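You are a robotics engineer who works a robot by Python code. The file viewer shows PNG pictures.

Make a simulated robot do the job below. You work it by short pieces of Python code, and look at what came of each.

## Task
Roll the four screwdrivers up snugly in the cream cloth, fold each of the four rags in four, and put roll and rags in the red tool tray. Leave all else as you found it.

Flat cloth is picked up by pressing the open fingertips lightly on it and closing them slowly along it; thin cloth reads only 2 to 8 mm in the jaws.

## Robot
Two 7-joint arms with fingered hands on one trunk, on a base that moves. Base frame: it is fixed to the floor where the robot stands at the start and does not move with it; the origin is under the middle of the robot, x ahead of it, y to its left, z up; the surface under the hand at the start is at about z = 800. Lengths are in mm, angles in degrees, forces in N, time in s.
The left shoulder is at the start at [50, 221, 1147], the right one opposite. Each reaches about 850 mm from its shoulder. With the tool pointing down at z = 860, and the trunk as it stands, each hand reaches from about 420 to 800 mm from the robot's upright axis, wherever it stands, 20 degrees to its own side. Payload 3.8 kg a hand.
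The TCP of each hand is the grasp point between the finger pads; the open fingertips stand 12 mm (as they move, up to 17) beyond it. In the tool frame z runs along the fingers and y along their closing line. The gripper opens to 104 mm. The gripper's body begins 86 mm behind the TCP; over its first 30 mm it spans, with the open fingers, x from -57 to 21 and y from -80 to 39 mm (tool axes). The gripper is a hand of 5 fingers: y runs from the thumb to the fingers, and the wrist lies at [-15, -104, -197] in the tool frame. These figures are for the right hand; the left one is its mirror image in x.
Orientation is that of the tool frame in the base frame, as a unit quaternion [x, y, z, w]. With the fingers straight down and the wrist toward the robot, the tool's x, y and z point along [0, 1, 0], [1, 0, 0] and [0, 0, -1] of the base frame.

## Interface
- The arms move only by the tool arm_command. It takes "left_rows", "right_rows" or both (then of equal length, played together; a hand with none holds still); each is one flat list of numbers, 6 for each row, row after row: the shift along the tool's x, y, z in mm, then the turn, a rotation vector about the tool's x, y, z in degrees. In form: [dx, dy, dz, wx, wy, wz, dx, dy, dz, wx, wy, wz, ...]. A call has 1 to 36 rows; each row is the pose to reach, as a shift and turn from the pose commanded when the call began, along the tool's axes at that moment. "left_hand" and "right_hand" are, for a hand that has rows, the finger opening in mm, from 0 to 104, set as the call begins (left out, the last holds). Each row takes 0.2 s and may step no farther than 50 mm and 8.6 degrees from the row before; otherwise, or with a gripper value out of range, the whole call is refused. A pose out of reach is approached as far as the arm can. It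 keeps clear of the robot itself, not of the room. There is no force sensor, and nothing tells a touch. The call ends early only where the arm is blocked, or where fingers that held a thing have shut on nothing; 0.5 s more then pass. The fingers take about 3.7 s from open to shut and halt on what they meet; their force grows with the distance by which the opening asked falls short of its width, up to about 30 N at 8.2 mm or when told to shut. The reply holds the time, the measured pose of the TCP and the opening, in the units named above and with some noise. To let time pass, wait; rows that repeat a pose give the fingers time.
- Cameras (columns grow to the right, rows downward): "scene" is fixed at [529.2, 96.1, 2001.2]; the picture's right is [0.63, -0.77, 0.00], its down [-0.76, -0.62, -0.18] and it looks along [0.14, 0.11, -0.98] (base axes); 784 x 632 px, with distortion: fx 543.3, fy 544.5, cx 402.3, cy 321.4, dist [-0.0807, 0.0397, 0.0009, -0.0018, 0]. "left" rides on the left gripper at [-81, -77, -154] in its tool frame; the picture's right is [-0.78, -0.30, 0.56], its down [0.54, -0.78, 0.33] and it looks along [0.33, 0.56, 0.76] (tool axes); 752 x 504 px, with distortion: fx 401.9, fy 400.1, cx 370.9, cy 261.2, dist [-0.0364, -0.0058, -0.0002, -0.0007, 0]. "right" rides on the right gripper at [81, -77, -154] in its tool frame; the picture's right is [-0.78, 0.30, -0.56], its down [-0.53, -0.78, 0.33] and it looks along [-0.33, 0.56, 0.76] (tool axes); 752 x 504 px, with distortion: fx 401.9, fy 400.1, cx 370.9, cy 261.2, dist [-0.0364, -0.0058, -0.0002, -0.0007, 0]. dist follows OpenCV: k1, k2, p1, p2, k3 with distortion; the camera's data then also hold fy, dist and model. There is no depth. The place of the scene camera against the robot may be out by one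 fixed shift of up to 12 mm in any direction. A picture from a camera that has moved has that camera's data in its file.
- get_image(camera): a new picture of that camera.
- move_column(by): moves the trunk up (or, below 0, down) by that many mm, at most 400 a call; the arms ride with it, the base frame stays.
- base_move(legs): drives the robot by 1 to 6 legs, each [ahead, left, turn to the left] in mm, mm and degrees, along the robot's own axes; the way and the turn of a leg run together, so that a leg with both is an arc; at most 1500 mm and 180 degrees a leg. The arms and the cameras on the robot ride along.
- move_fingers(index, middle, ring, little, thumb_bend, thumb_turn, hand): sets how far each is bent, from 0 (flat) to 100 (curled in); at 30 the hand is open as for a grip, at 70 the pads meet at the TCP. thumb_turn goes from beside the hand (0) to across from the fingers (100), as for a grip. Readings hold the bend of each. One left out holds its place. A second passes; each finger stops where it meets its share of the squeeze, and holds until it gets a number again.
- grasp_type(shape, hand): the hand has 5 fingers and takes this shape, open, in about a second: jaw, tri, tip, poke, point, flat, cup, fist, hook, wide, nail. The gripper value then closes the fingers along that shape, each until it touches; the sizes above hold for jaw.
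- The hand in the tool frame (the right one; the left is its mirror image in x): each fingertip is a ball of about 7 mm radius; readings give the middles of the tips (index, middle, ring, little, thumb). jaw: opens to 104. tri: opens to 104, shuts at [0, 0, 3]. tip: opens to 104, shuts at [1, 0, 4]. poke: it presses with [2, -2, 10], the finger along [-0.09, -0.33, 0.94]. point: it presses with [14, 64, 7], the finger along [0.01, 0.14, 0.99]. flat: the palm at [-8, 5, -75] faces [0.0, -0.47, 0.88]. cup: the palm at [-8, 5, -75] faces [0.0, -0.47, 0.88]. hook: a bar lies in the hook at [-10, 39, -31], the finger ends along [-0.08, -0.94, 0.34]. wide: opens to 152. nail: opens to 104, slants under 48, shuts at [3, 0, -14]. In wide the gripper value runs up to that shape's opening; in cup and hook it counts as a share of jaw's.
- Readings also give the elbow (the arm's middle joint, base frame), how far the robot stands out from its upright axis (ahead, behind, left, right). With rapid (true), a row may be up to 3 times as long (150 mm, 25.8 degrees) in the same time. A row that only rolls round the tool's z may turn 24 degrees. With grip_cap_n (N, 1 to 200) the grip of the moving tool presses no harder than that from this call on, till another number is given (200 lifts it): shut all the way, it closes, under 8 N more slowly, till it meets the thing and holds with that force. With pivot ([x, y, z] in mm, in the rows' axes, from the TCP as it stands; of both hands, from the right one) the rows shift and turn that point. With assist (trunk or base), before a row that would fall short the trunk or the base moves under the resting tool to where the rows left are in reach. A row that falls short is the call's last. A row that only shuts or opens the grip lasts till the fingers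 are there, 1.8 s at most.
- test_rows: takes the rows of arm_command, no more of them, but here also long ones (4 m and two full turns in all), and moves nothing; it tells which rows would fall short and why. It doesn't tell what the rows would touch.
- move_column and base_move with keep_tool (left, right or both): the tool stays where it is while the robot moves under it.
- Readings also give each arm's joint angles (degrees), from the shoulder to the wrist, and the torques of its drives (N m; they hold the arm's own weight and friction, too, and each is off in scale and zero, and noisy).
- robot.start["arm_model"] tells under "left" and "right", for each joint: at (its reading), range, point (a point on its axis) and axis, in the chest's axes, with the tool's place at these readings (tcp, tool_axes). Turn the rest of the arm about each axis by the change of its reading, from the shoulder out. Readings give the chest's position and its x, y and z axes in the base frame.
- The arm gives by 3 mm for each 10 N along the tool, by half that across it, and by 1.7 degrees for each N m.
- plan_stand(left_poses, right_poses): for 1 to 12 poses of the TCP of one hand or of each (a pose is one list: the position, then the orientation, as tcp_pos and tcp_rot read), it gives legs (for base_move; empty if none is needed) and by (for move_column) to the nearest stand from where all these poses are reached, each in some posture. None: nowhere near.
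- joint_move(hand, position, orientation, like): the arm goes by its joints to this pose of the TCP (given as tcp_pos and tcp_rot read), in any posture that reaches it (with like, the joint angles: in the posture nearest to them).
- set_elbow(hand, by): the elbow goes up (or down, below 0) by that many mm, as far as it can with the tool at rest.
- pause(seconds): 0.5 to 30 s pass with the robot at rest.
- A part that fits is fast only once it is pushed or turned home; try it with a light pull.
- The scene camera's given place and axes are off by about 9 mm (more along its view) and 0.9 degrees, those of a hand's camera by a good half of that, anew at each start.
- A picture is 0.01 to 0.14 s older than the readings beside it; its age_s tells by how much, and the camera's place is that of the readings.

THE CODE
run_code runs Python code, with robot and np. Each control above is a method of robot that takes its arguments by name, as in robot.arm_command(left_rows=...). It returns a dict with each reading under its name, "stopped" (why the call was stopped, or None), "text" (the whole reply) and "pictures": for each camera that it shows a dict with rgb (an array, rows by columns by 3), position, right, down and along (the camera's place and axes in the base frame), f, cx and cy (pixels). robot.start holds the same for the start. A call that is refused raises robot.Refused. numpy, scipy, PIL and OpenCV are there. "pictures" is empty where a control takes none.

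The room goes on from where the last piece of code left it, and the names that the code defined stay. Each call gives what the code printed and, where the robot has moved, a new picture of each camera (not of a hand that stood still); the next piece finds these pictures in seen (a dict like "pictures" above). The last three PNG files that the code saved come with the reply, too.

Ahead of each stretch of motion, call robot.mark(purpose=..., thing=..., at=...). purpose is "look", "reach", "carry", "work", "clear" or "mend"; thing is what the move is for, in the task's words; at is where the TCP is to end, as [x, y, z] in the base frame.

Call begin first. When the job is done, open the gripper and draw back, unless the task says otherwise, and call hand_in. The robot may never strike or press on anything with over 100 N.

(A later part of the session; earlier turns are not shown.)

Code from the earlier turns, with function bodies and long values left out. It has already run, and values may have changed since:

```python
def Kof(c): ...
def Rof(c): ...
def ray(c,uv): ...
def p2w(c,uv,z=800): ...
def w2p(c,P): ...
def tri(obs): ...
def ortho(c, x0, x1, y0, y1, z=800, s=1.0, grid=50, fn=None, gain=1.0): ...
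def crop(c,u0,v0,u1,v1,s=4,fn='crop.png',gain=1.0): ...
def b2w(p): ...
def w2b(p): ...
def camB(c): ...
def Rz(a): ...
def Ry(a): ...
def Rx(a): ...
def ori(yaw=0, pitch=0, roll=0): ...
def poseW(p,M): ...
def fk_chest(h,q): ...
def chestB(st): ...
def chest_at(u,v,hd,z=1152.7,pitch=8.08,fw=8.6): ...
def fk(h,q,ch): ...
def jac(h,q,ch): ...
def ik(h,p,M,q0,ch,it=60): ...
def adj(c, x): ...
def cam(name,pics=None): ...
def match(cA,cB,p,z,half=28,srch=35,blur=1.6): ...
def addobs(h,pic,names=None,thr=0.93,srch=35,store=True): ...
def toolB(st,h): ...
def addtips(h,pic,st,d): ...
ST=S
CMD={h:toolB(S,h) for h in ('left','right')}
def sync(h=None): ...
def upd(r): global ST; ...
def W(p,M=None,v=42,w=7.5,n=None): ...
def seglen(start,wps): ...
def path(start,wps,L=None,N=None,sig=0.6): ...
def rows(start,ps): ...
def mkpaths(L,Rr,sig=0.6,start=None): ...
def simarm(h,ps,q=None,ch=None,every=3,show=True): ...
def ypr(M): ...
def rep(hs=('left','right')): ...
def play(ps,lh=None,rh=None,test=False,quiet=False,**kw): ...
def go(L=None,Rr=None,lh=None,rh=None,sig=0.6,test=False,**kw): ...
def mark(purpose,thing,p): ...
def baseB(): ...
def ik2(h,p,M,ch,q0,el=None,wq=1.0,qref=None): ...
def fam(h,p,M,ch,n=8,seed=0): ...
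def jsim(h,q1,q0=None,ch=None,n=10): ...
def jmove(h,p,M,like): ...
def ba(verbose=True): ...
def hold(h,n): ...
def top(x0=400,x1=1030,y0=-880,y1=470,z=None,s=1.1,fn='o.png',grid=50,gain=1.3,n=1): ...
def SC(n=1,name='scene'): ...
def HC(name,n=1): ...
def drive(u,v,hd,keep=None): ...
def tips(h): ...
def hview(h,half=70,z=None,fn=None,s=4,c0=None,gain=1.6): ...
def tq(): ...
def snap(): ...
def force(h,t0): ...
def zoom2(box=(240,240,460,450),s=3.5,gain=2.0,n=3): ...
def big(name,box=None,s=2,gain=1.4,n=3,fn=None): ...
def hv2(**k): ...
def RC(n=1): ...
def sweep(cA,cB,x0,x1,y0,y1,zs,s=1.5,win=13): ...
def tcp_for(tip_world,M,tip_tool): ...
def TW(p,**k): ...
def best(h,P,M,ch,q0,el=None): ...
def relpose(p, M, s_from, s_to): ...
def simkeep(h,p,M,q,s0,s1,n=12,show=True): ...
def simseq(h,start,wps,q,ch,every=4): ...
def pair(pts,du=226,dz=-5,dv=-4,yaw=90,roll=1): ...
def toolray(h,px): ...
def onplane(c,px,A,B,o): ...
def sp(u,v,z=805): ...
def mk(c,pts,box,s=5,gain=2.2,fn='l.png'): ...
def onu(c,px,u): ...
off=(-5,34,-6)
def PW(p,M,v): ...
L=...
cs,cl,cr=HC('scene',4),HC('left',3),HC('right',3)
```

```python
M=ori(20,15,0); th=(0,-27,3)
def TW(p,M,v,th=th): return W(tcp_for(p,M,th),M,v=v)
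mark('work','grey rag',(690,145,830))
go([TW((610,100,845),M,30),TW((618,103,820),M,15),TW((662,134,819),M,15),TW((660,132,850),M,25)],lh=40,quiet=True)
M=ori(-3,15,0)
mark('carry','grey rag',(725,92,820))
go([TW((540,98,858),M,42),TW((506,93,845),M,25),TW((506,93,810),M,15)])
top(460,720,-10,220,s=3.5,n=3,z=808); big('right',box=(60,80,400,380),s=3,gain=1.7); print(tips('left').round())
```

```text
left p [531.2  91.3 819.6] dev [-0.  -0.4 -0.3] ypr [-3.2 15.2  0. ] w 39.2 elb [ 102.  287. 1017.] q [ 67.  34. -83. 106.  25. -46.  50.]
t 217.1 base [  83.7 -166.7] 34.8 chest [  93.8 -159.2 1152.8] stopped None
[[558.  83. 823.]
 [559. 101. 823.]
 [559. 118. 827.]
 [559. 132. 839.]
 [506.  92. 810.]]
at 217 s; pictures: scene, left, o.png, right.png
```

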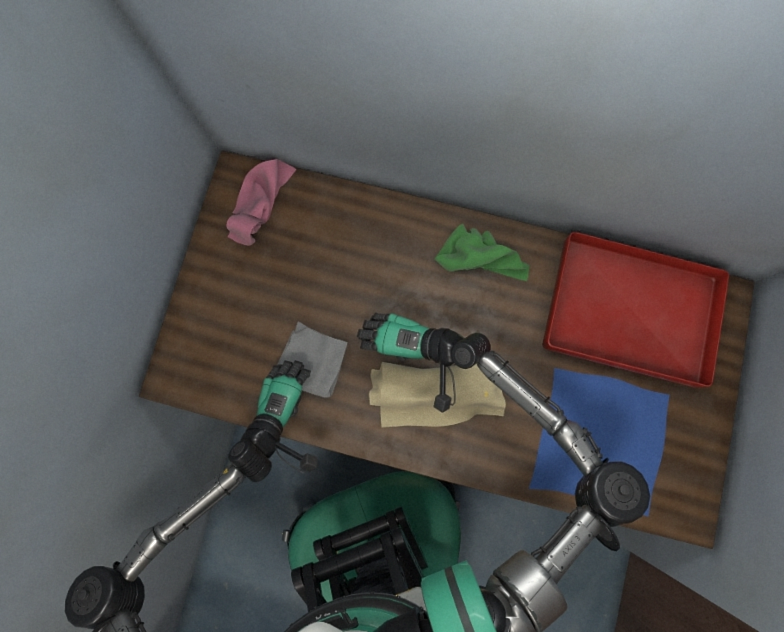

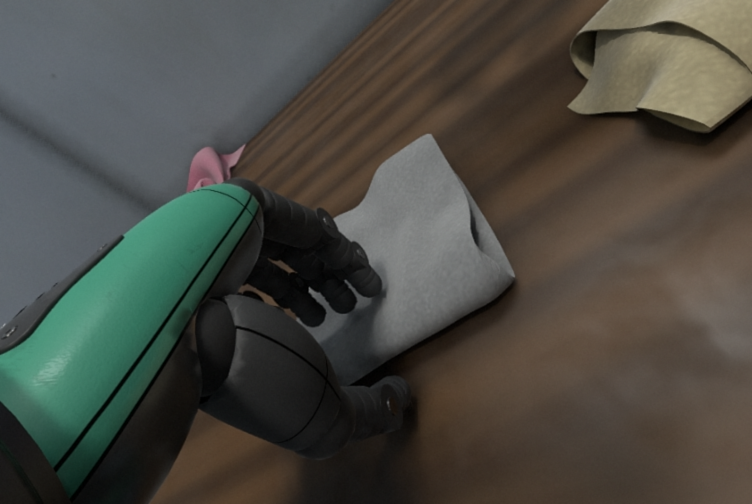

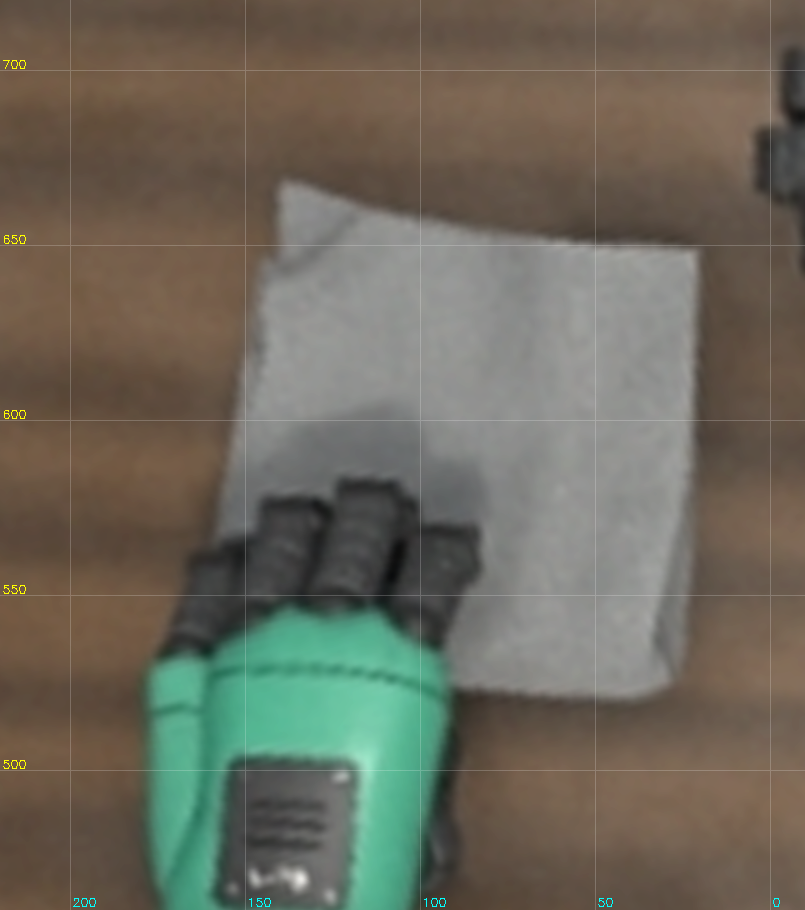

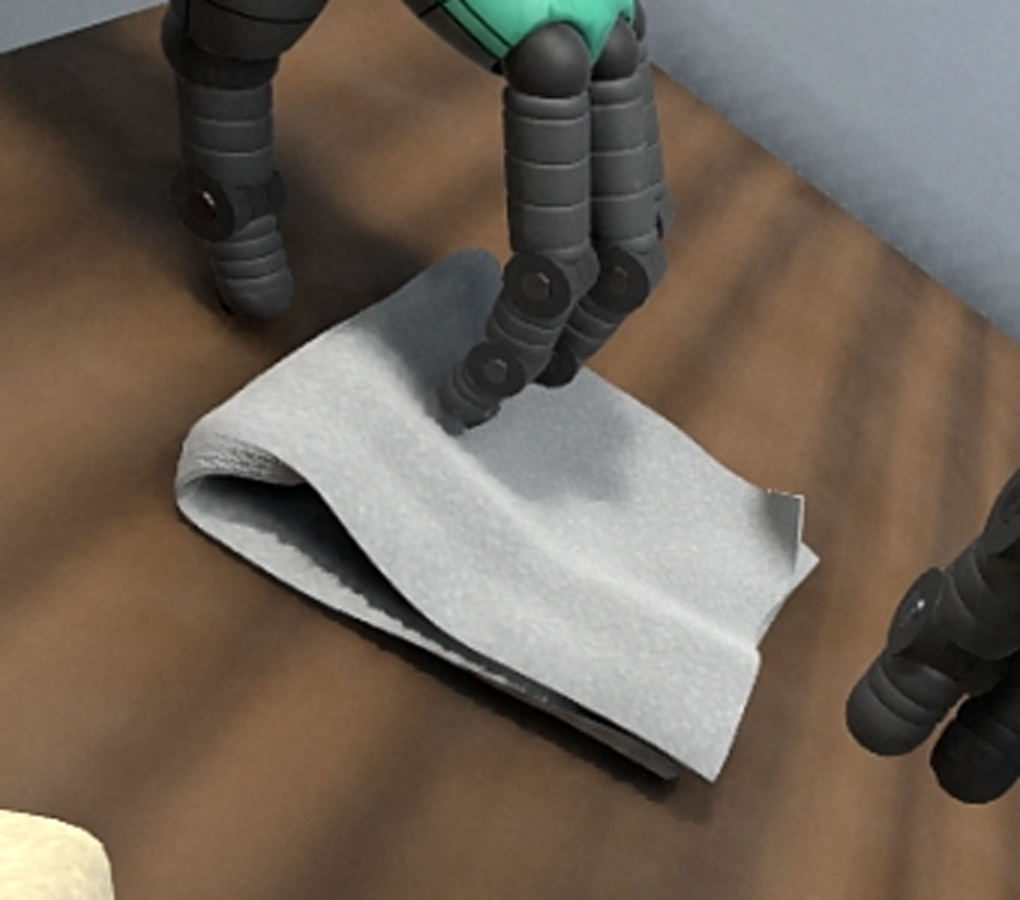

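```python
L=[TW((540,93,810),M,15),TW((700,90,810),M,30)]
go(L,test=True); go(L)
top(560,900,-40,420,s=2.2,n=3,z=808); print(tips('left').round())
```

```text
left 0 [539.4  91.7 819.9] q [ 68.  33. -83. 104.  26. -46.  49.] err 0.1 0.0 elb [ 108.  284. 1018.] wr [388. 115. 983.]
left 3 [597.1  91.1 819.9] q [ 71.  23. -84.  90.  31. -42.  45.] err 0.0 0.0 elb [ 154.  260. 1023.] wr [446. 114. 983.]
left 6 [682.5  89.5 819.9] q [ 76.   7. -85.  62.  43. -34.  34.] err 0.0 0.0 elb [ 220.  204. 1039.] wr [532. 112. 983.]
left 8 [725.3  88.7 819.9] q [ 78.  -6. -85.  41.  56. -29.  19.] err 0.1 0.0 elb [ 255.  152. 1052.] wr [574. 112. 983.]
9 rows: every row is in reach
left fingertips at the last pose, as now bent (base frame): [[646.0, 393.0, 823.0], [640.0, 409.0, 823.0], [633.0, 425.0, 826.0], [627.0, 437.0, 839.0], [595.0, 379.0, 809.0]]
left p [725.9  88.8 819. ] dev [ 0.6  0.1 -0.9] ypr [-3.1 14.9  0.1] w 39.5 elb [ 255.  150. 1049.] q [ 77.  -6. -83.  40.  56. -29.  18.]
t 219.4 base [  83.7 -166.7] 34.8 chest [  93.9 -158.9 1152.6] stopped None
[[753.  81. 822.]
 [753.  98. 822.]
 [753. 116. 826.]
 [754. 129. 839.]
 [701.  89. 809.]]
at 219 s; pictures: scene, left, o.png
```

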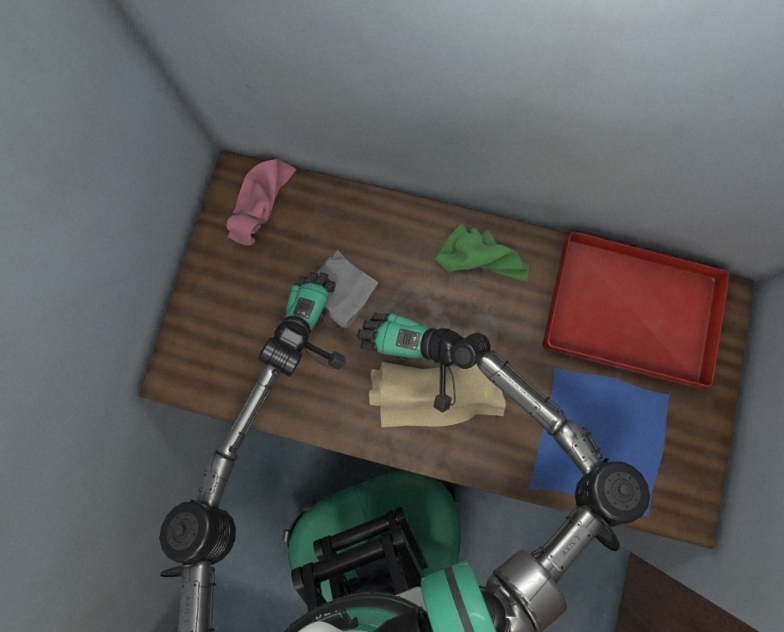

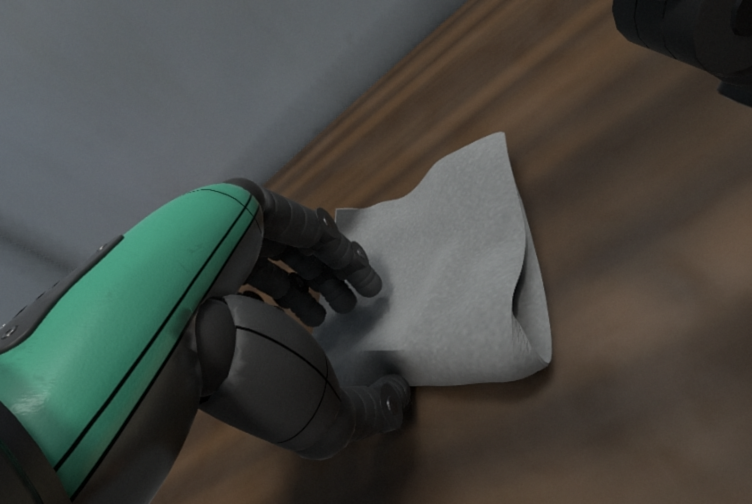

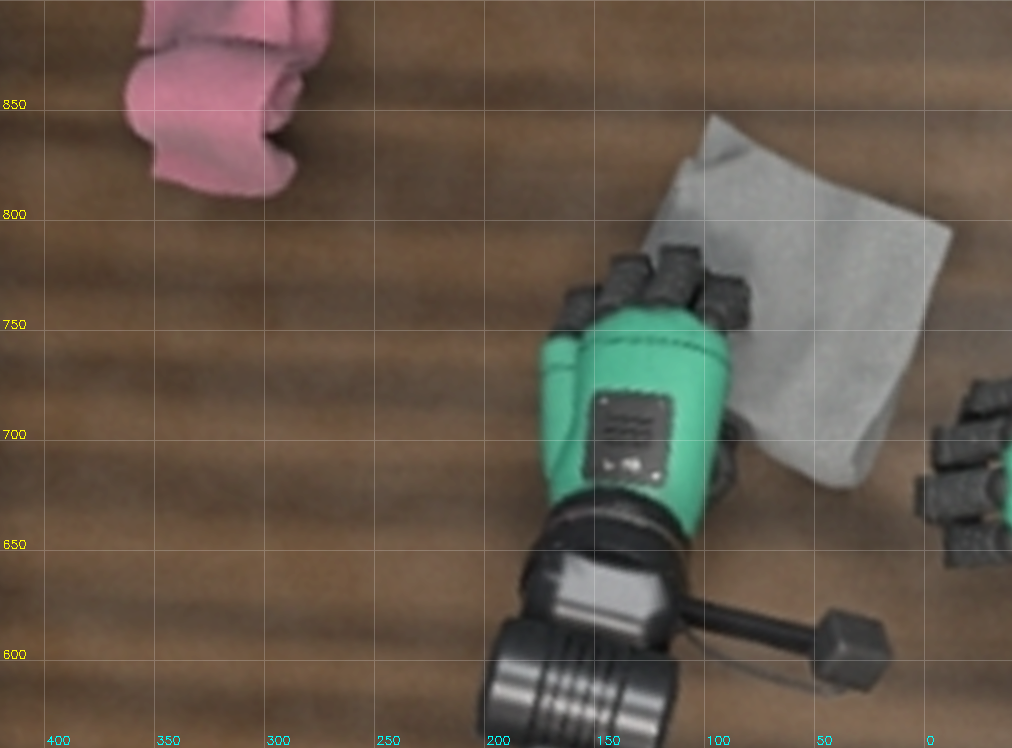

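```python
ch=chestB(ST); s0=baseB()
P1=np.array([690,170,885.]); M1=ori(12,30,0)
q0=simarm('left',path(CMD['left'],[W((705,92,862),ori(0,20,0))]),every=9)
q1,e,cs_,pts=ik2('left',P1,M1,ch,[60,0,-20,50,0,-40,20],el=np.array([200,60,900.])); print(q1.round(),e,pts[3].round())
for s2 in ([115,-60,8],[120,-80,5],[125,-100,0]):
    print('stand',s2)
    q=simkeep('left',P1,M1,q1,s0,s2)
    simseq('left',(P1,M1),[W((770,290,870),ori(12,38,0)),W((830,333,820),ori(12,40,0))],q,chest_at(*s2),3)
```

```text
left 0 [719.5  89.6 831.8] q [ 78.  -2. -84.  49.  49. -31.  27.] err 0.0 0.0 elb [ 246.  171. 1050.] wr [564. 110. 992.]
left 2 [705.  92. 862.] q [ 78.   6. -83.  63.  37. -35.  41.] err 0.0 0.0 elb [ 227.  203. 1049.] wr [ 539.  107. 1012.]
[ 40. -16. -17.  74.  -2. -42.  -2.] 0.001778939688464253 [190.  72. 926.]
stand [115, -60, 8]
keep left [ 15. -10.  -6. 112. -18. -53.   7.] 0.0 elb [204. 120. 867.]
left 0 [702.2 188.3 882.7] q [ 17.  -8.  -4. 109. -15. -50.   6.] err 0.0 0.0 elb [211. 132. 867.] wr [512. 163. 997.]
left 3 [766.1 281.1 868.3] q [ 27.   3.   2.  90.  -1. -35.   3.] err 0.0 0.0 elb [251. 196. 881.] wr [565. 254. 962.]
left 6 [830. 333. 820.] q [ 40.   9.  -1.  60.   7. -15.   1.] err 0.0 0.0 elb [303. 233. 919.] wr [625. 305. 904.]
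stand [120, -80, 5]
keep left [ 13.  -7.  -1. 116. -14. -54.   5.] 0.0 elb [207. 114. 861.]
left 0 [702.2 188.3 882.7] q [ 15.  -5.   1. 113. -11. -51.   5.] err 0.0 0.0 elb [214. 126. 862.] wr [512. 163. 997.]
left 3 [766.1 281.1 868.3] q [ 24.   6.   6.  93.   3. -36.   1.] err 0.0 0.0 elb [253. 190. 877.] wr [565. 254. 962.]
left 6 [830. 333. 820.] q [ 37.  13.   2.  64.  13. -16.  -2.] err 0.0 0.0 elb [305. 227. 913.] wr [625. 305. 904.]
stand [125, -100, 0]
keep left [  9.  -3.   6. 121.  -9. -55.   5.] 0.0 elb [210. 109. 856.]
left 0 [702.2 188.3 882.7] q [ 11.  -1.   8. 118.  -6. -52.   4.] err 0.0 0.0 elb [217. 121. 857.] wr [512. 163. 997.]
left 3 [766.1 281.1 868.3] q [ 19.  11.  13.  98.   9. -36.   0.] err 0.0 0.0 elb [255. 184. 873.] wr [565. 254. 962.]
left 6 [830. 333. 820.] q [ 31.  19.   7.  69.  19. -18.  -5.] err 0.0 0.0 elb [306. 221. 906.] wr [625. 305. 904.]
at 219 s; pictures: none, as the robot has not moved
```

```python
mark('reach','pink rag',(830,333,820))
go([W((712,91,832),v=20),W((703,100,868),ori(2,22,0))],quiet=True)
q1,e,cs_,pts=ik2('left',P1,M1,chestB(ST),[50,-10,-30,70,10,-42,5],el=np.array([200,110,940.])); print(q1.round(),pts[3].round())
jmove('left',P1,M1,q1)
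drive(115,-75,12,keep='left')
```

```text
[ 44.  -6. -29.  74.   1. -42.  11.] [182. 116. 930.]
left p [689.8 170.1 885.1] dev [-0.2  0.1  0.1] ypr [12.  30.2 -0.1] w 40.0 elb [176. 164. 946.] q [ 50.   3. -42.  74.   5. -41.  26.]
t 222.5 base [  83.7 -166.7] 34.8 chest [  94.1 -159.2 1152.9] stopped None
leg [63.9 71.5] -22.98689847616142
left p [691.3 169.8 884.2] dev [0. 0. 0.] ypr [12.  30.1 -0.2] w 40.0 elb [214. 262. 893.] q [ 27.  20. -29. 109. -11. -59.  40.]
right p [ 677.1 -188.   884.7] dev [0. 0. 0.] ypr [66.9 24.   1.2] w 23.2 elb [ 351. -529. 1084.] q [ 53.  74. -59. 101. 128. -35. -61.]
t 226.4 base [113.4 -73.6] 12.0 chest [ 126.4  -72.3 1153.6] stopped None
at 226 s; pictures: scene, right, left
```

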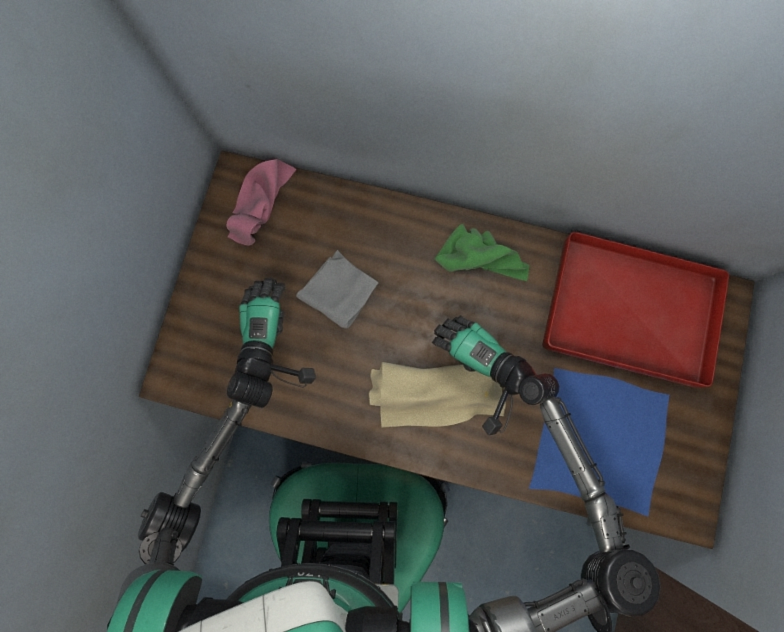

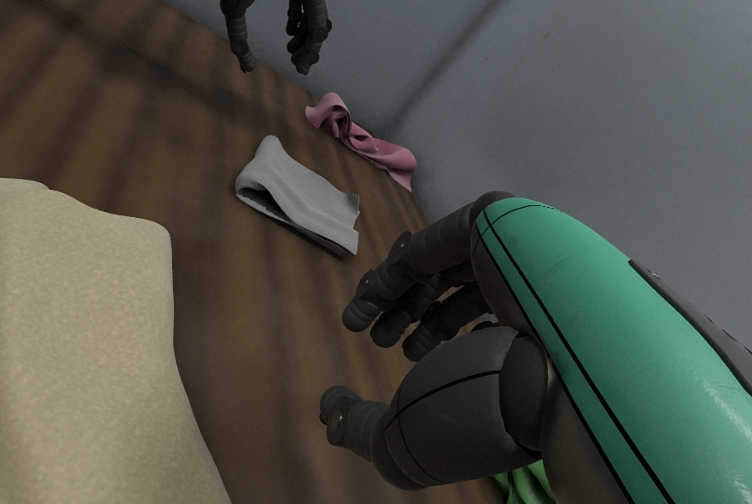

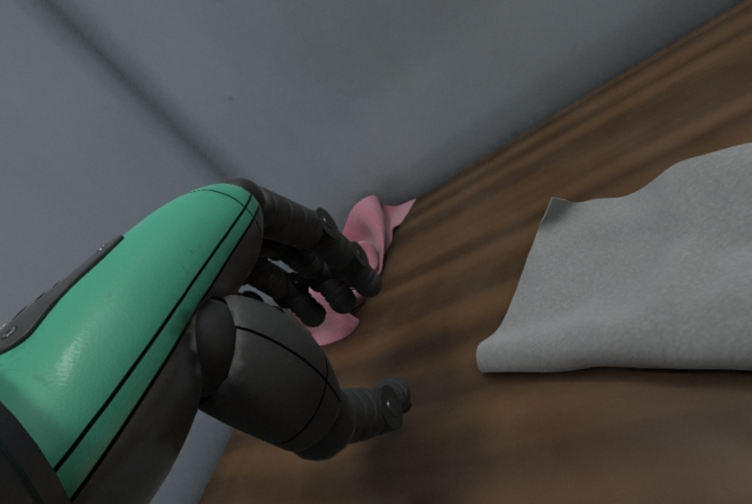

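```python
L=[W((778,300,838),ori(12,38,0),v=32)]
go(L,test=True); go(L)
big('left',box=(280,130,560,420),s=3.5,gain=2.0); big('right',box=(260,50,460,220),s=5,gain=2.0)
```

```text
left 0 [699.5 182.1 879.8] q [ 28.  21. -28. 106. -10. -56.  40.] err 0.0 0.0 elb [215. 265. 895.] wr [510. 158. 996.]
left 3 [741.9 245.8 857.2] q [ 31.  23. -26.  93.  -8. -41.  40.] err 0.0 0.0 elb [226. 281. 907.] wr [545. 219. 960.]
left 6 [778. 300. 838.] q [ 36.  23. -25.  78.  -8. -27.  40.] err 0.0 0.0 elb [247. 286. 921.] wr [576. 272. 929.]
7 rows: every row is in reach
left fingertips at the last pose, as now bent (base frame): [[599.0, 612.0, 852.0], [588.0, 626.0, 852.0], [576.0, 638.0, 855.0], [564.0, 646.0, 867.0], [560.0, 590.0, 819.0]]
left p [777.2 300.5 838.2] dev [-0.8  0.5  0.2] ypr [11.5 37.8  0.4] w 40.0 elb [247. 286. 920.] q [ 36.  23. -24.  78.  -6. -27.  39.]
t 228.2 base [113.4 -73.6] 12.0 chest [ 125.9  -72.2 1153.7] stopped None
at 228 s; pictures: scene, left, left.png, right.png
```

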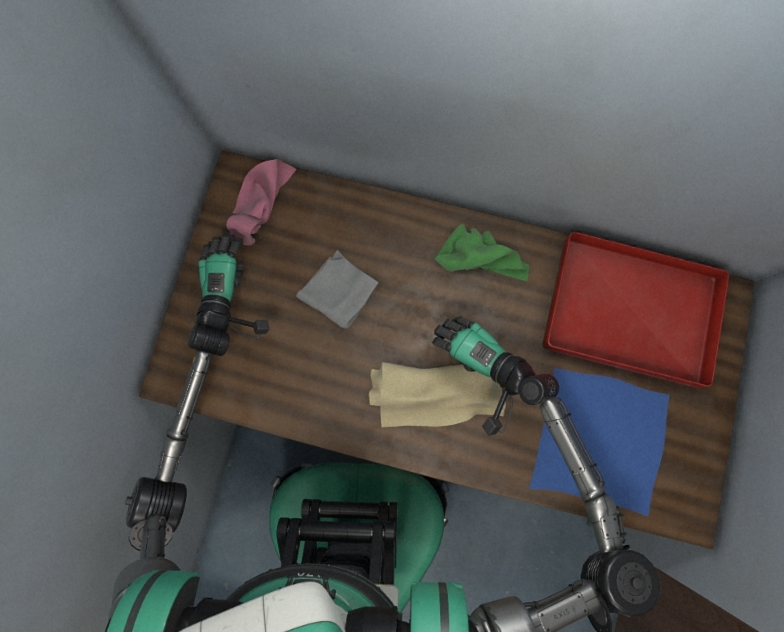

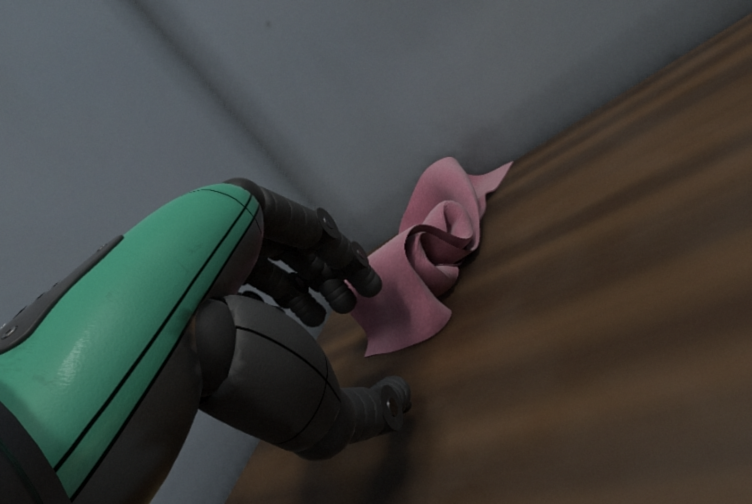

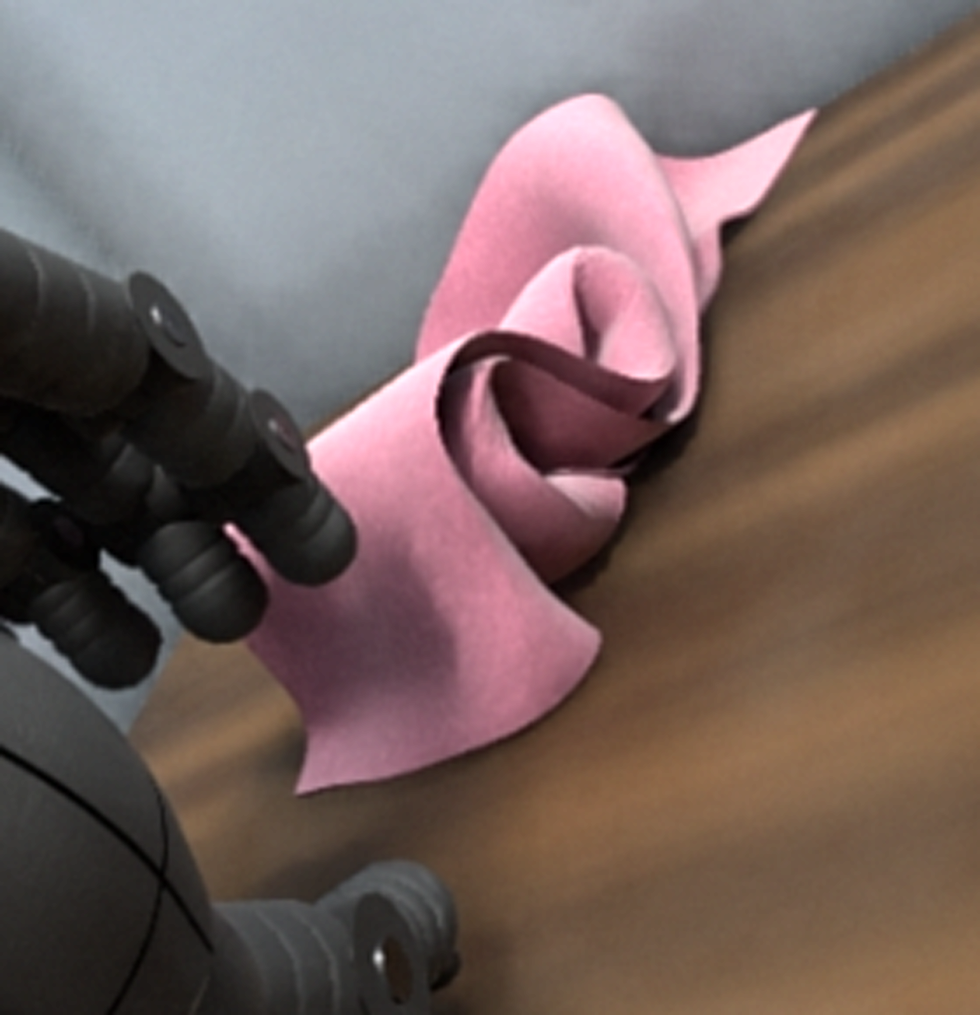

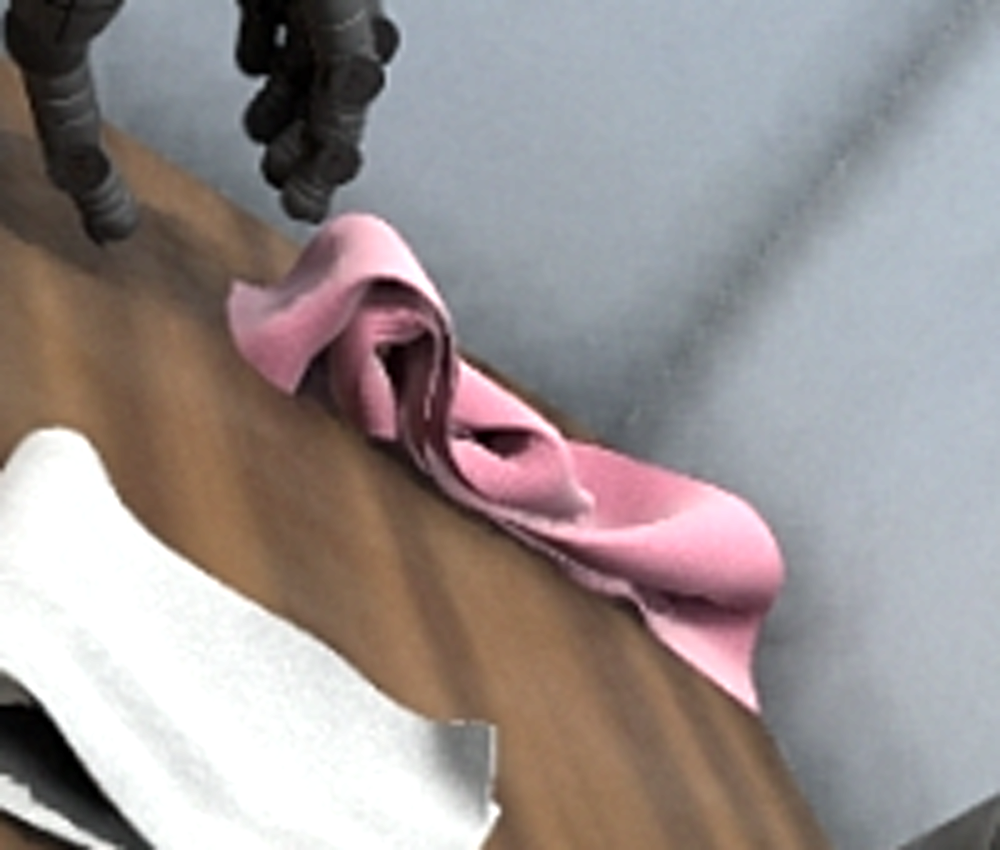

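```python
cs,cl,cr=HC('scene',4),HC('left',6),HC('right',6)
mk(cl,[],(340,200,490,370),s=7,gain=2.3,fn='l.png'); mk(cr,[],(295,85,375,150),s=12,gain=2.2,fn='r.png')
print(tri([(cl,np.array([364.5,356.5])),(cr,np.array([306.5,106.]))]))
print(tri([(cl,np.array([451.,312])),(cr,np.array([318.,128]))]))
print(p2w(cl,np.array([364.5,356.5]),801.5),p2w(cl,np.array([451.,312]),801.5),p2w(cl,np.array([420.,342]),801.5))
```

```text
(array([818.2, 351.5, 797.2]), [array([4.3, 7.5]), array([ 2.8, -1.8])])
(array([826.1, 287.3, 797. ]), [array([4.4, 7.1]), array([ 2.6, -1.6])])
[821.6 352.8 801.5] [827.7 287.4 801.5] [812.  306.4 801.5]
at 228 s; pictures: l.png, r.png
```

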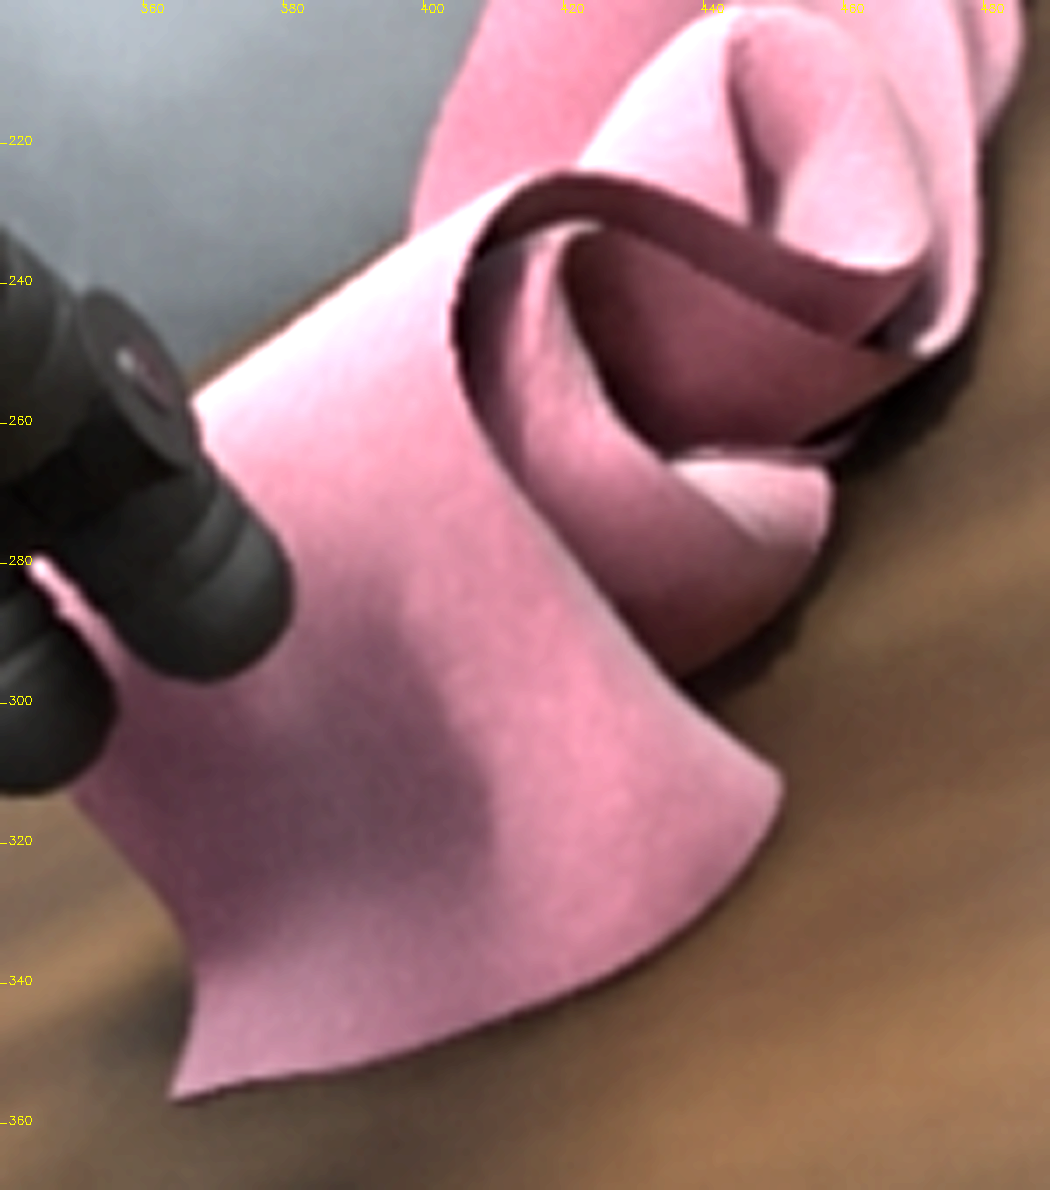

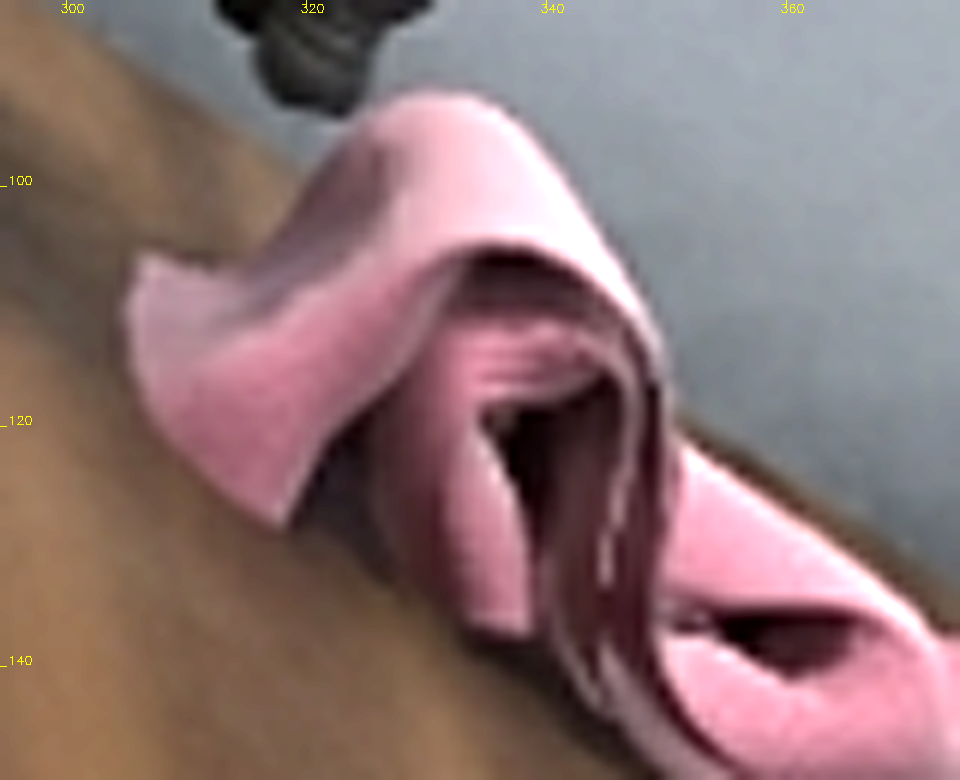

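```python
M=ori(10,36,0)
D=[TW((838,327,868),M,30),TW((846,328,830),M,20),TW((846,328,807),M,12)]
go(D,test=True)
q=simarm('left',path(CMD['left'],D),show=False)
simseq('left',(D[-1]['p'],M),[TW((640,270,807),ori(5,30,0),40),TW((430,190,807),ori(0,25,0),40),W((430,195,850),ori(0,30,0)),W((385,195,805),ori(0,42,0)),W((420,195,800))],q,chestB(ST),3)
```

```text
left 0 [790.3 304.7 845.5] q [ 39.  23. -26.  74.  -4. -26.  38.] err 0.0 0.0 elb [259. 287. 929.] wr [588. 278. 938.]
left 3 [851.1 327.8 879. ] q [ 58.  22. -35.  54.  11. -21.  30.] err 0.0 0.0 elb [322. 290. 988.] wr [651. 307. 977.]
left 6 [865.6 331.5 841.6] q [ 62.  16. -37.  37.  12. -11.  28.] err 0.0 0.0 elb [ 345.  267. 1001.] wr [666. 311. 940.]
left 8 [865.8 331.5 825.3] q [ 63.  14. -37.  32.  12.  -8.  28.] err 0.2 0.0 elb [ 351.  258. 1003.] wr [666. 311. 924.]
9 rows: every row is in reach
left fingertips at the last pose, as now bent (base frame): [[666.0, 677.0, 839.0], [656.0, 691.0, 839.0], [644.0, 704.0, 842.0], [632.0, 712.0, 854.0], [625.0, 656.0, 807.0]]
left 0 [845.1 325.4 825.1] q [ 56.  19. -34.  46.   9. -15.  28.] err 0.0 0.0 elb [322. 275. 976.] wr [646. 307. 925.]
left 3 [738.1 294.2 823.9] q [ 33.  32. -28.  86.   8. -30.  33.] err 0.1 0.0 elb [217. 320. 929.] wr [544. 286. 935.]
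left 6 [629.8 259.3 822.8] q [ 13.  42. -21. 112.   6. -38.  39.] err 0.1 0.0 elb [124. 346. 928.] wr [442. 260. 944.]
left 9 [523.7 217.7 821.8] q [-11.  48. -12. 132.  -1. -40.  45.] err 0.1 0.0 elb [ 37. 352. 950.] wr [341. 227. 951.]
left 11 [455.5 194.5 827.8] q [-31.  26.   1. 138.  14. -31.  10.] err 21.3 3.2 elb [-46. 250. 926.] wr [282. 224. 934.]
left 12 [427.9 194.1 836.6] q [-38.   0.  11. 138.  56. -29. -49.] err 28.0 6.2 elb [-69. 120. 925.] wr [241. 230. 910.]
left 13 [404.5 195.  821.9] q [-46.  -6.  12. 138.  81. -26. -78.] err 14.0 3.6 elb [-91.  81. 956.] wr [201. 218. 890.]
left 15 [420. 195. 800.] q [-44.  -7.  10. 135.  83. -24. -83.] err 0.0 0.0 elb [-82.  78. 948.] wr [210. 210. 877.]
at 228 s; pictures: scene
```

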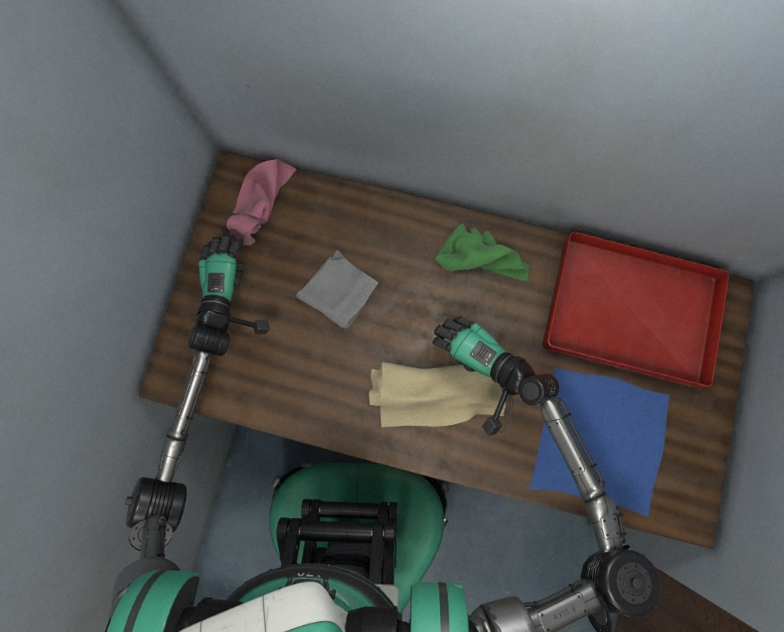

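```python
M=ori(10,36,0)
D=[TW((822,322,858),M,30),TW((845,329,842),M,20),TW((845,329,807.5),M,12)]
go(D)
big('left',box=(280,200,560,470),s=3.5,gain=2.0); big('right',box=(260,50,460,220),s=5,gain=2.0)
```

```text
left p [864.3 331.5 829.7] dev [-0.5 -0.9  3.9] ypr [ 9.9 36.1  0.3] w 38.5 elb [ 348.  261. 1000.] q [ 62.  15. -36.  34.  12.  -9.  27.]
t 230.2 base [113.3 -73.5] 12.0 chest [ 124.8  -72.4 1153.8] stopped None
at 230 s; pictures: scene, left, left.png, right.png
```

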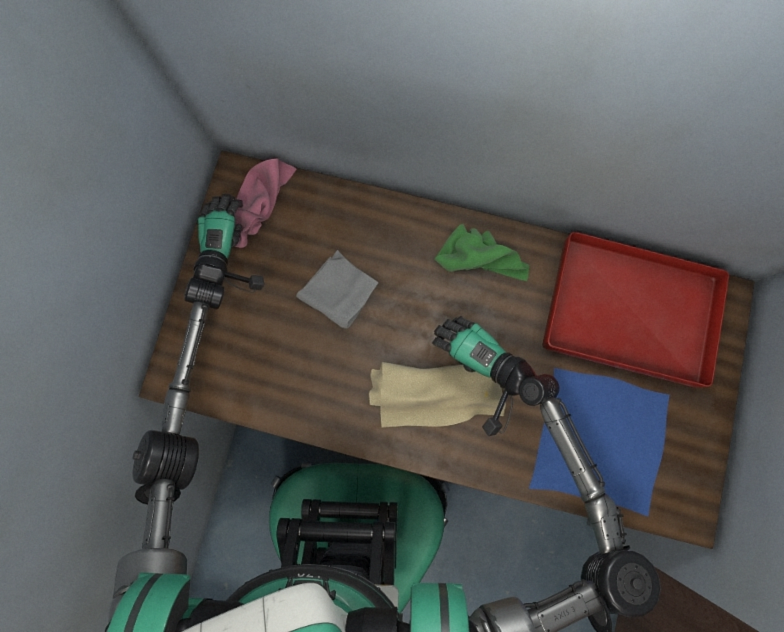

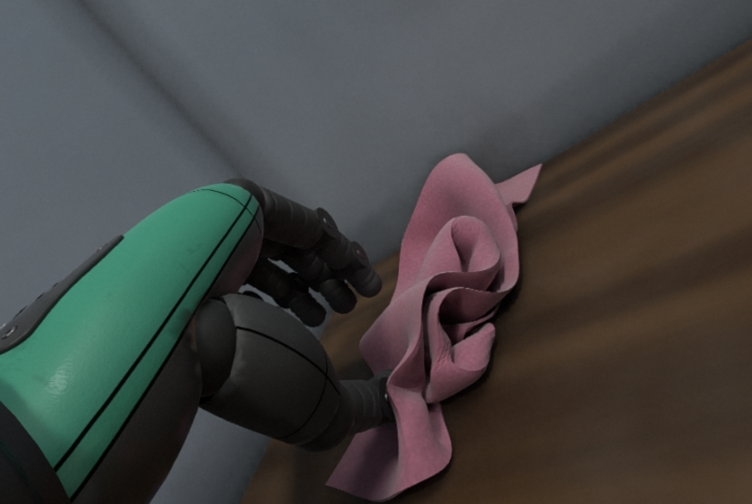

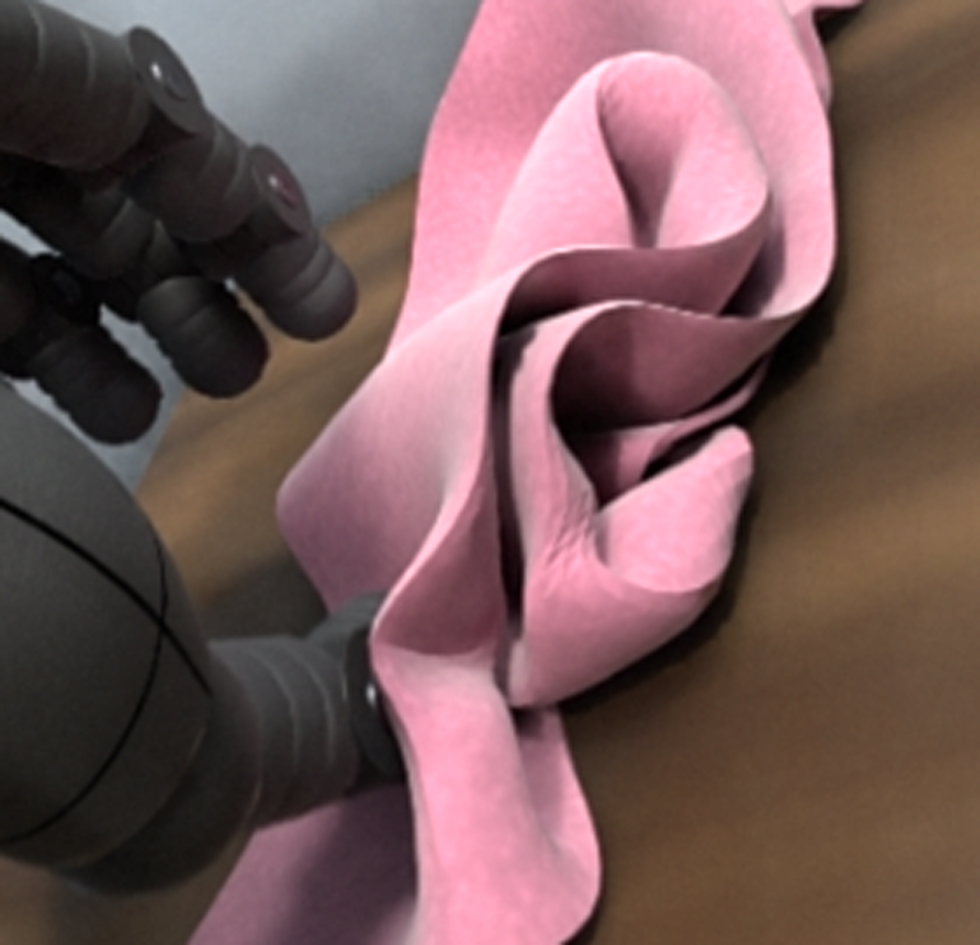

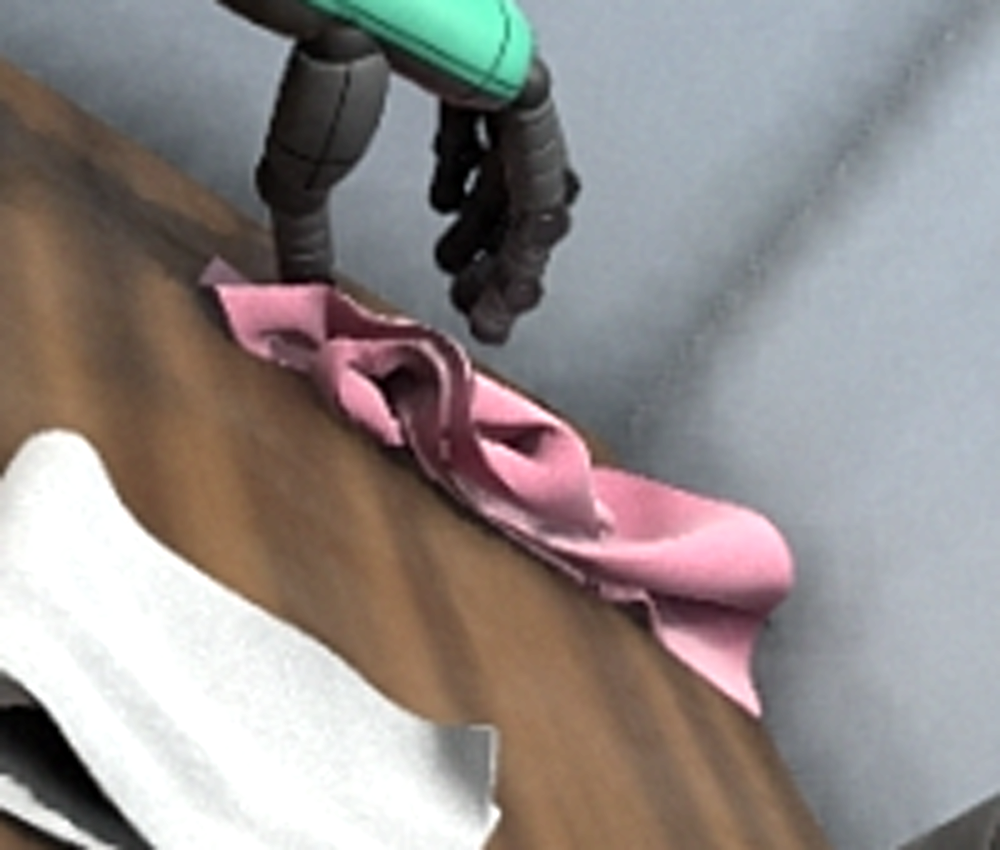

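```python
mark('carry','pink rag',(460,235,826))
go([TW((830,325,809),M,20),TW((665,275,809),ori(5,34,0),35)])
top(560,1000,100,420,s=2.2,n=3,z=808)
```

```text
left p [686.3 276.5 830.6] dev [ 0.6 -0.3  4. ] ypr [ 4.7 34.4  0.3] w 38.8 elb [165. 331. 920.] q [ 21.  37. -24. 100.   4. -31.  37.]
t 232.3 base [113.4 -73.6] 12.0 chest [ 125.5  -72.3 1153.5] stopped None
at 232 s; pictures: scene, left, o.png
```

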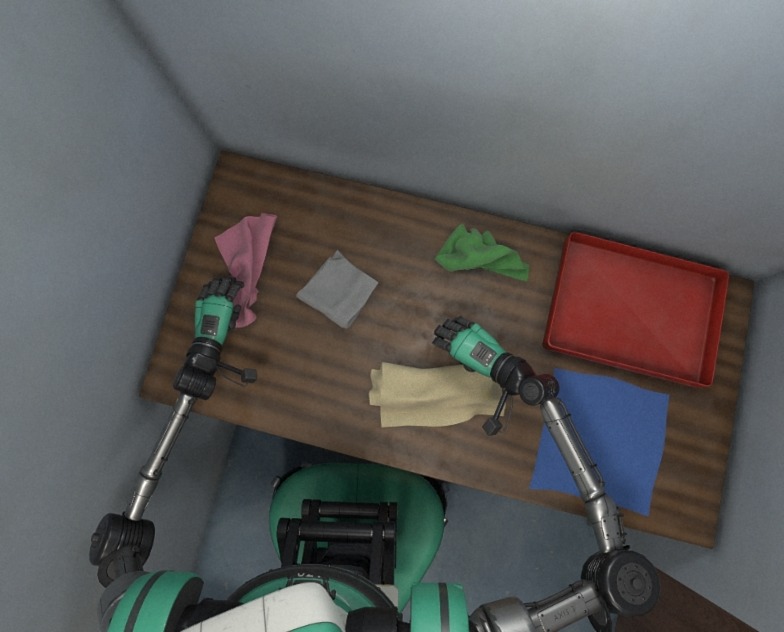

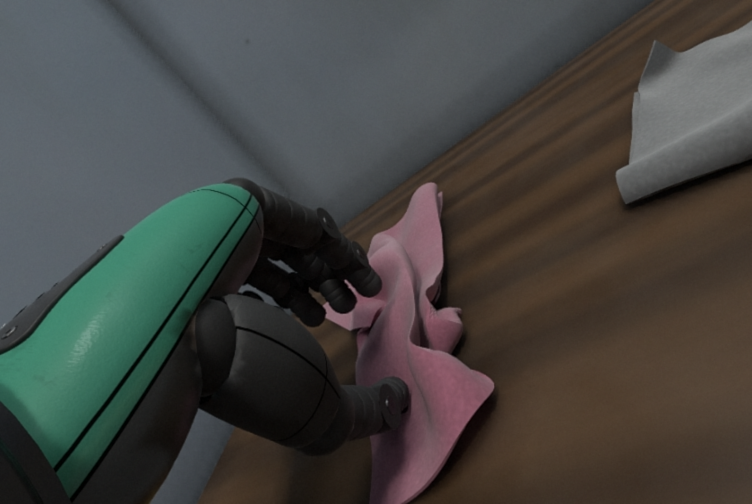

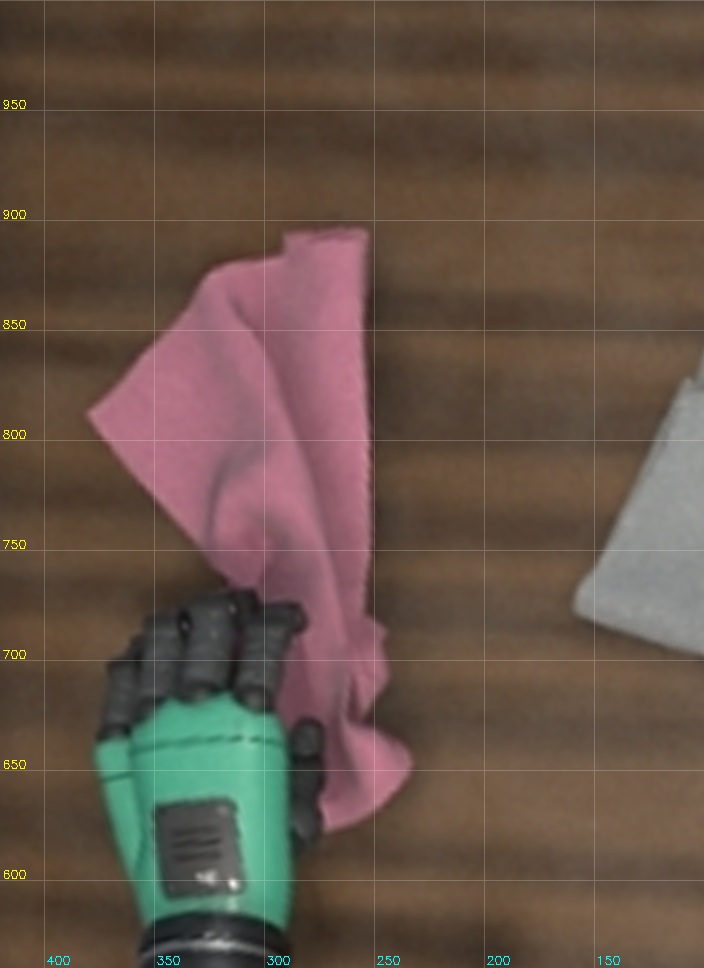

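```python
pL=CMD['left']
drive(85,-155,35,keep='left')
```

```text
leg [-59.8 -62.3] 23.056219658773486
left p [686.2 277.9 830.9] dev [0. 0. 0.] ypr [ 4.9 34.2 -0. ] w 40.5 elb [166. 240. 991.] q [ 62.  16. -62.  56.  40. -12.  13.]
right p [646.6 -38.8 885.1] dev [0. 0. 0.] ypr [90.  24.1  1.1] w 23.2 elb [ 481. -480. 1084.] q [ 53.  74. -59. 101. 128. -35. -61.]
t 236.2 base [  86.6 -154. ] 34.9 chest [  94.7 -148.3 1153.4] stopped None
at 236 s; pictures: scene, right
```

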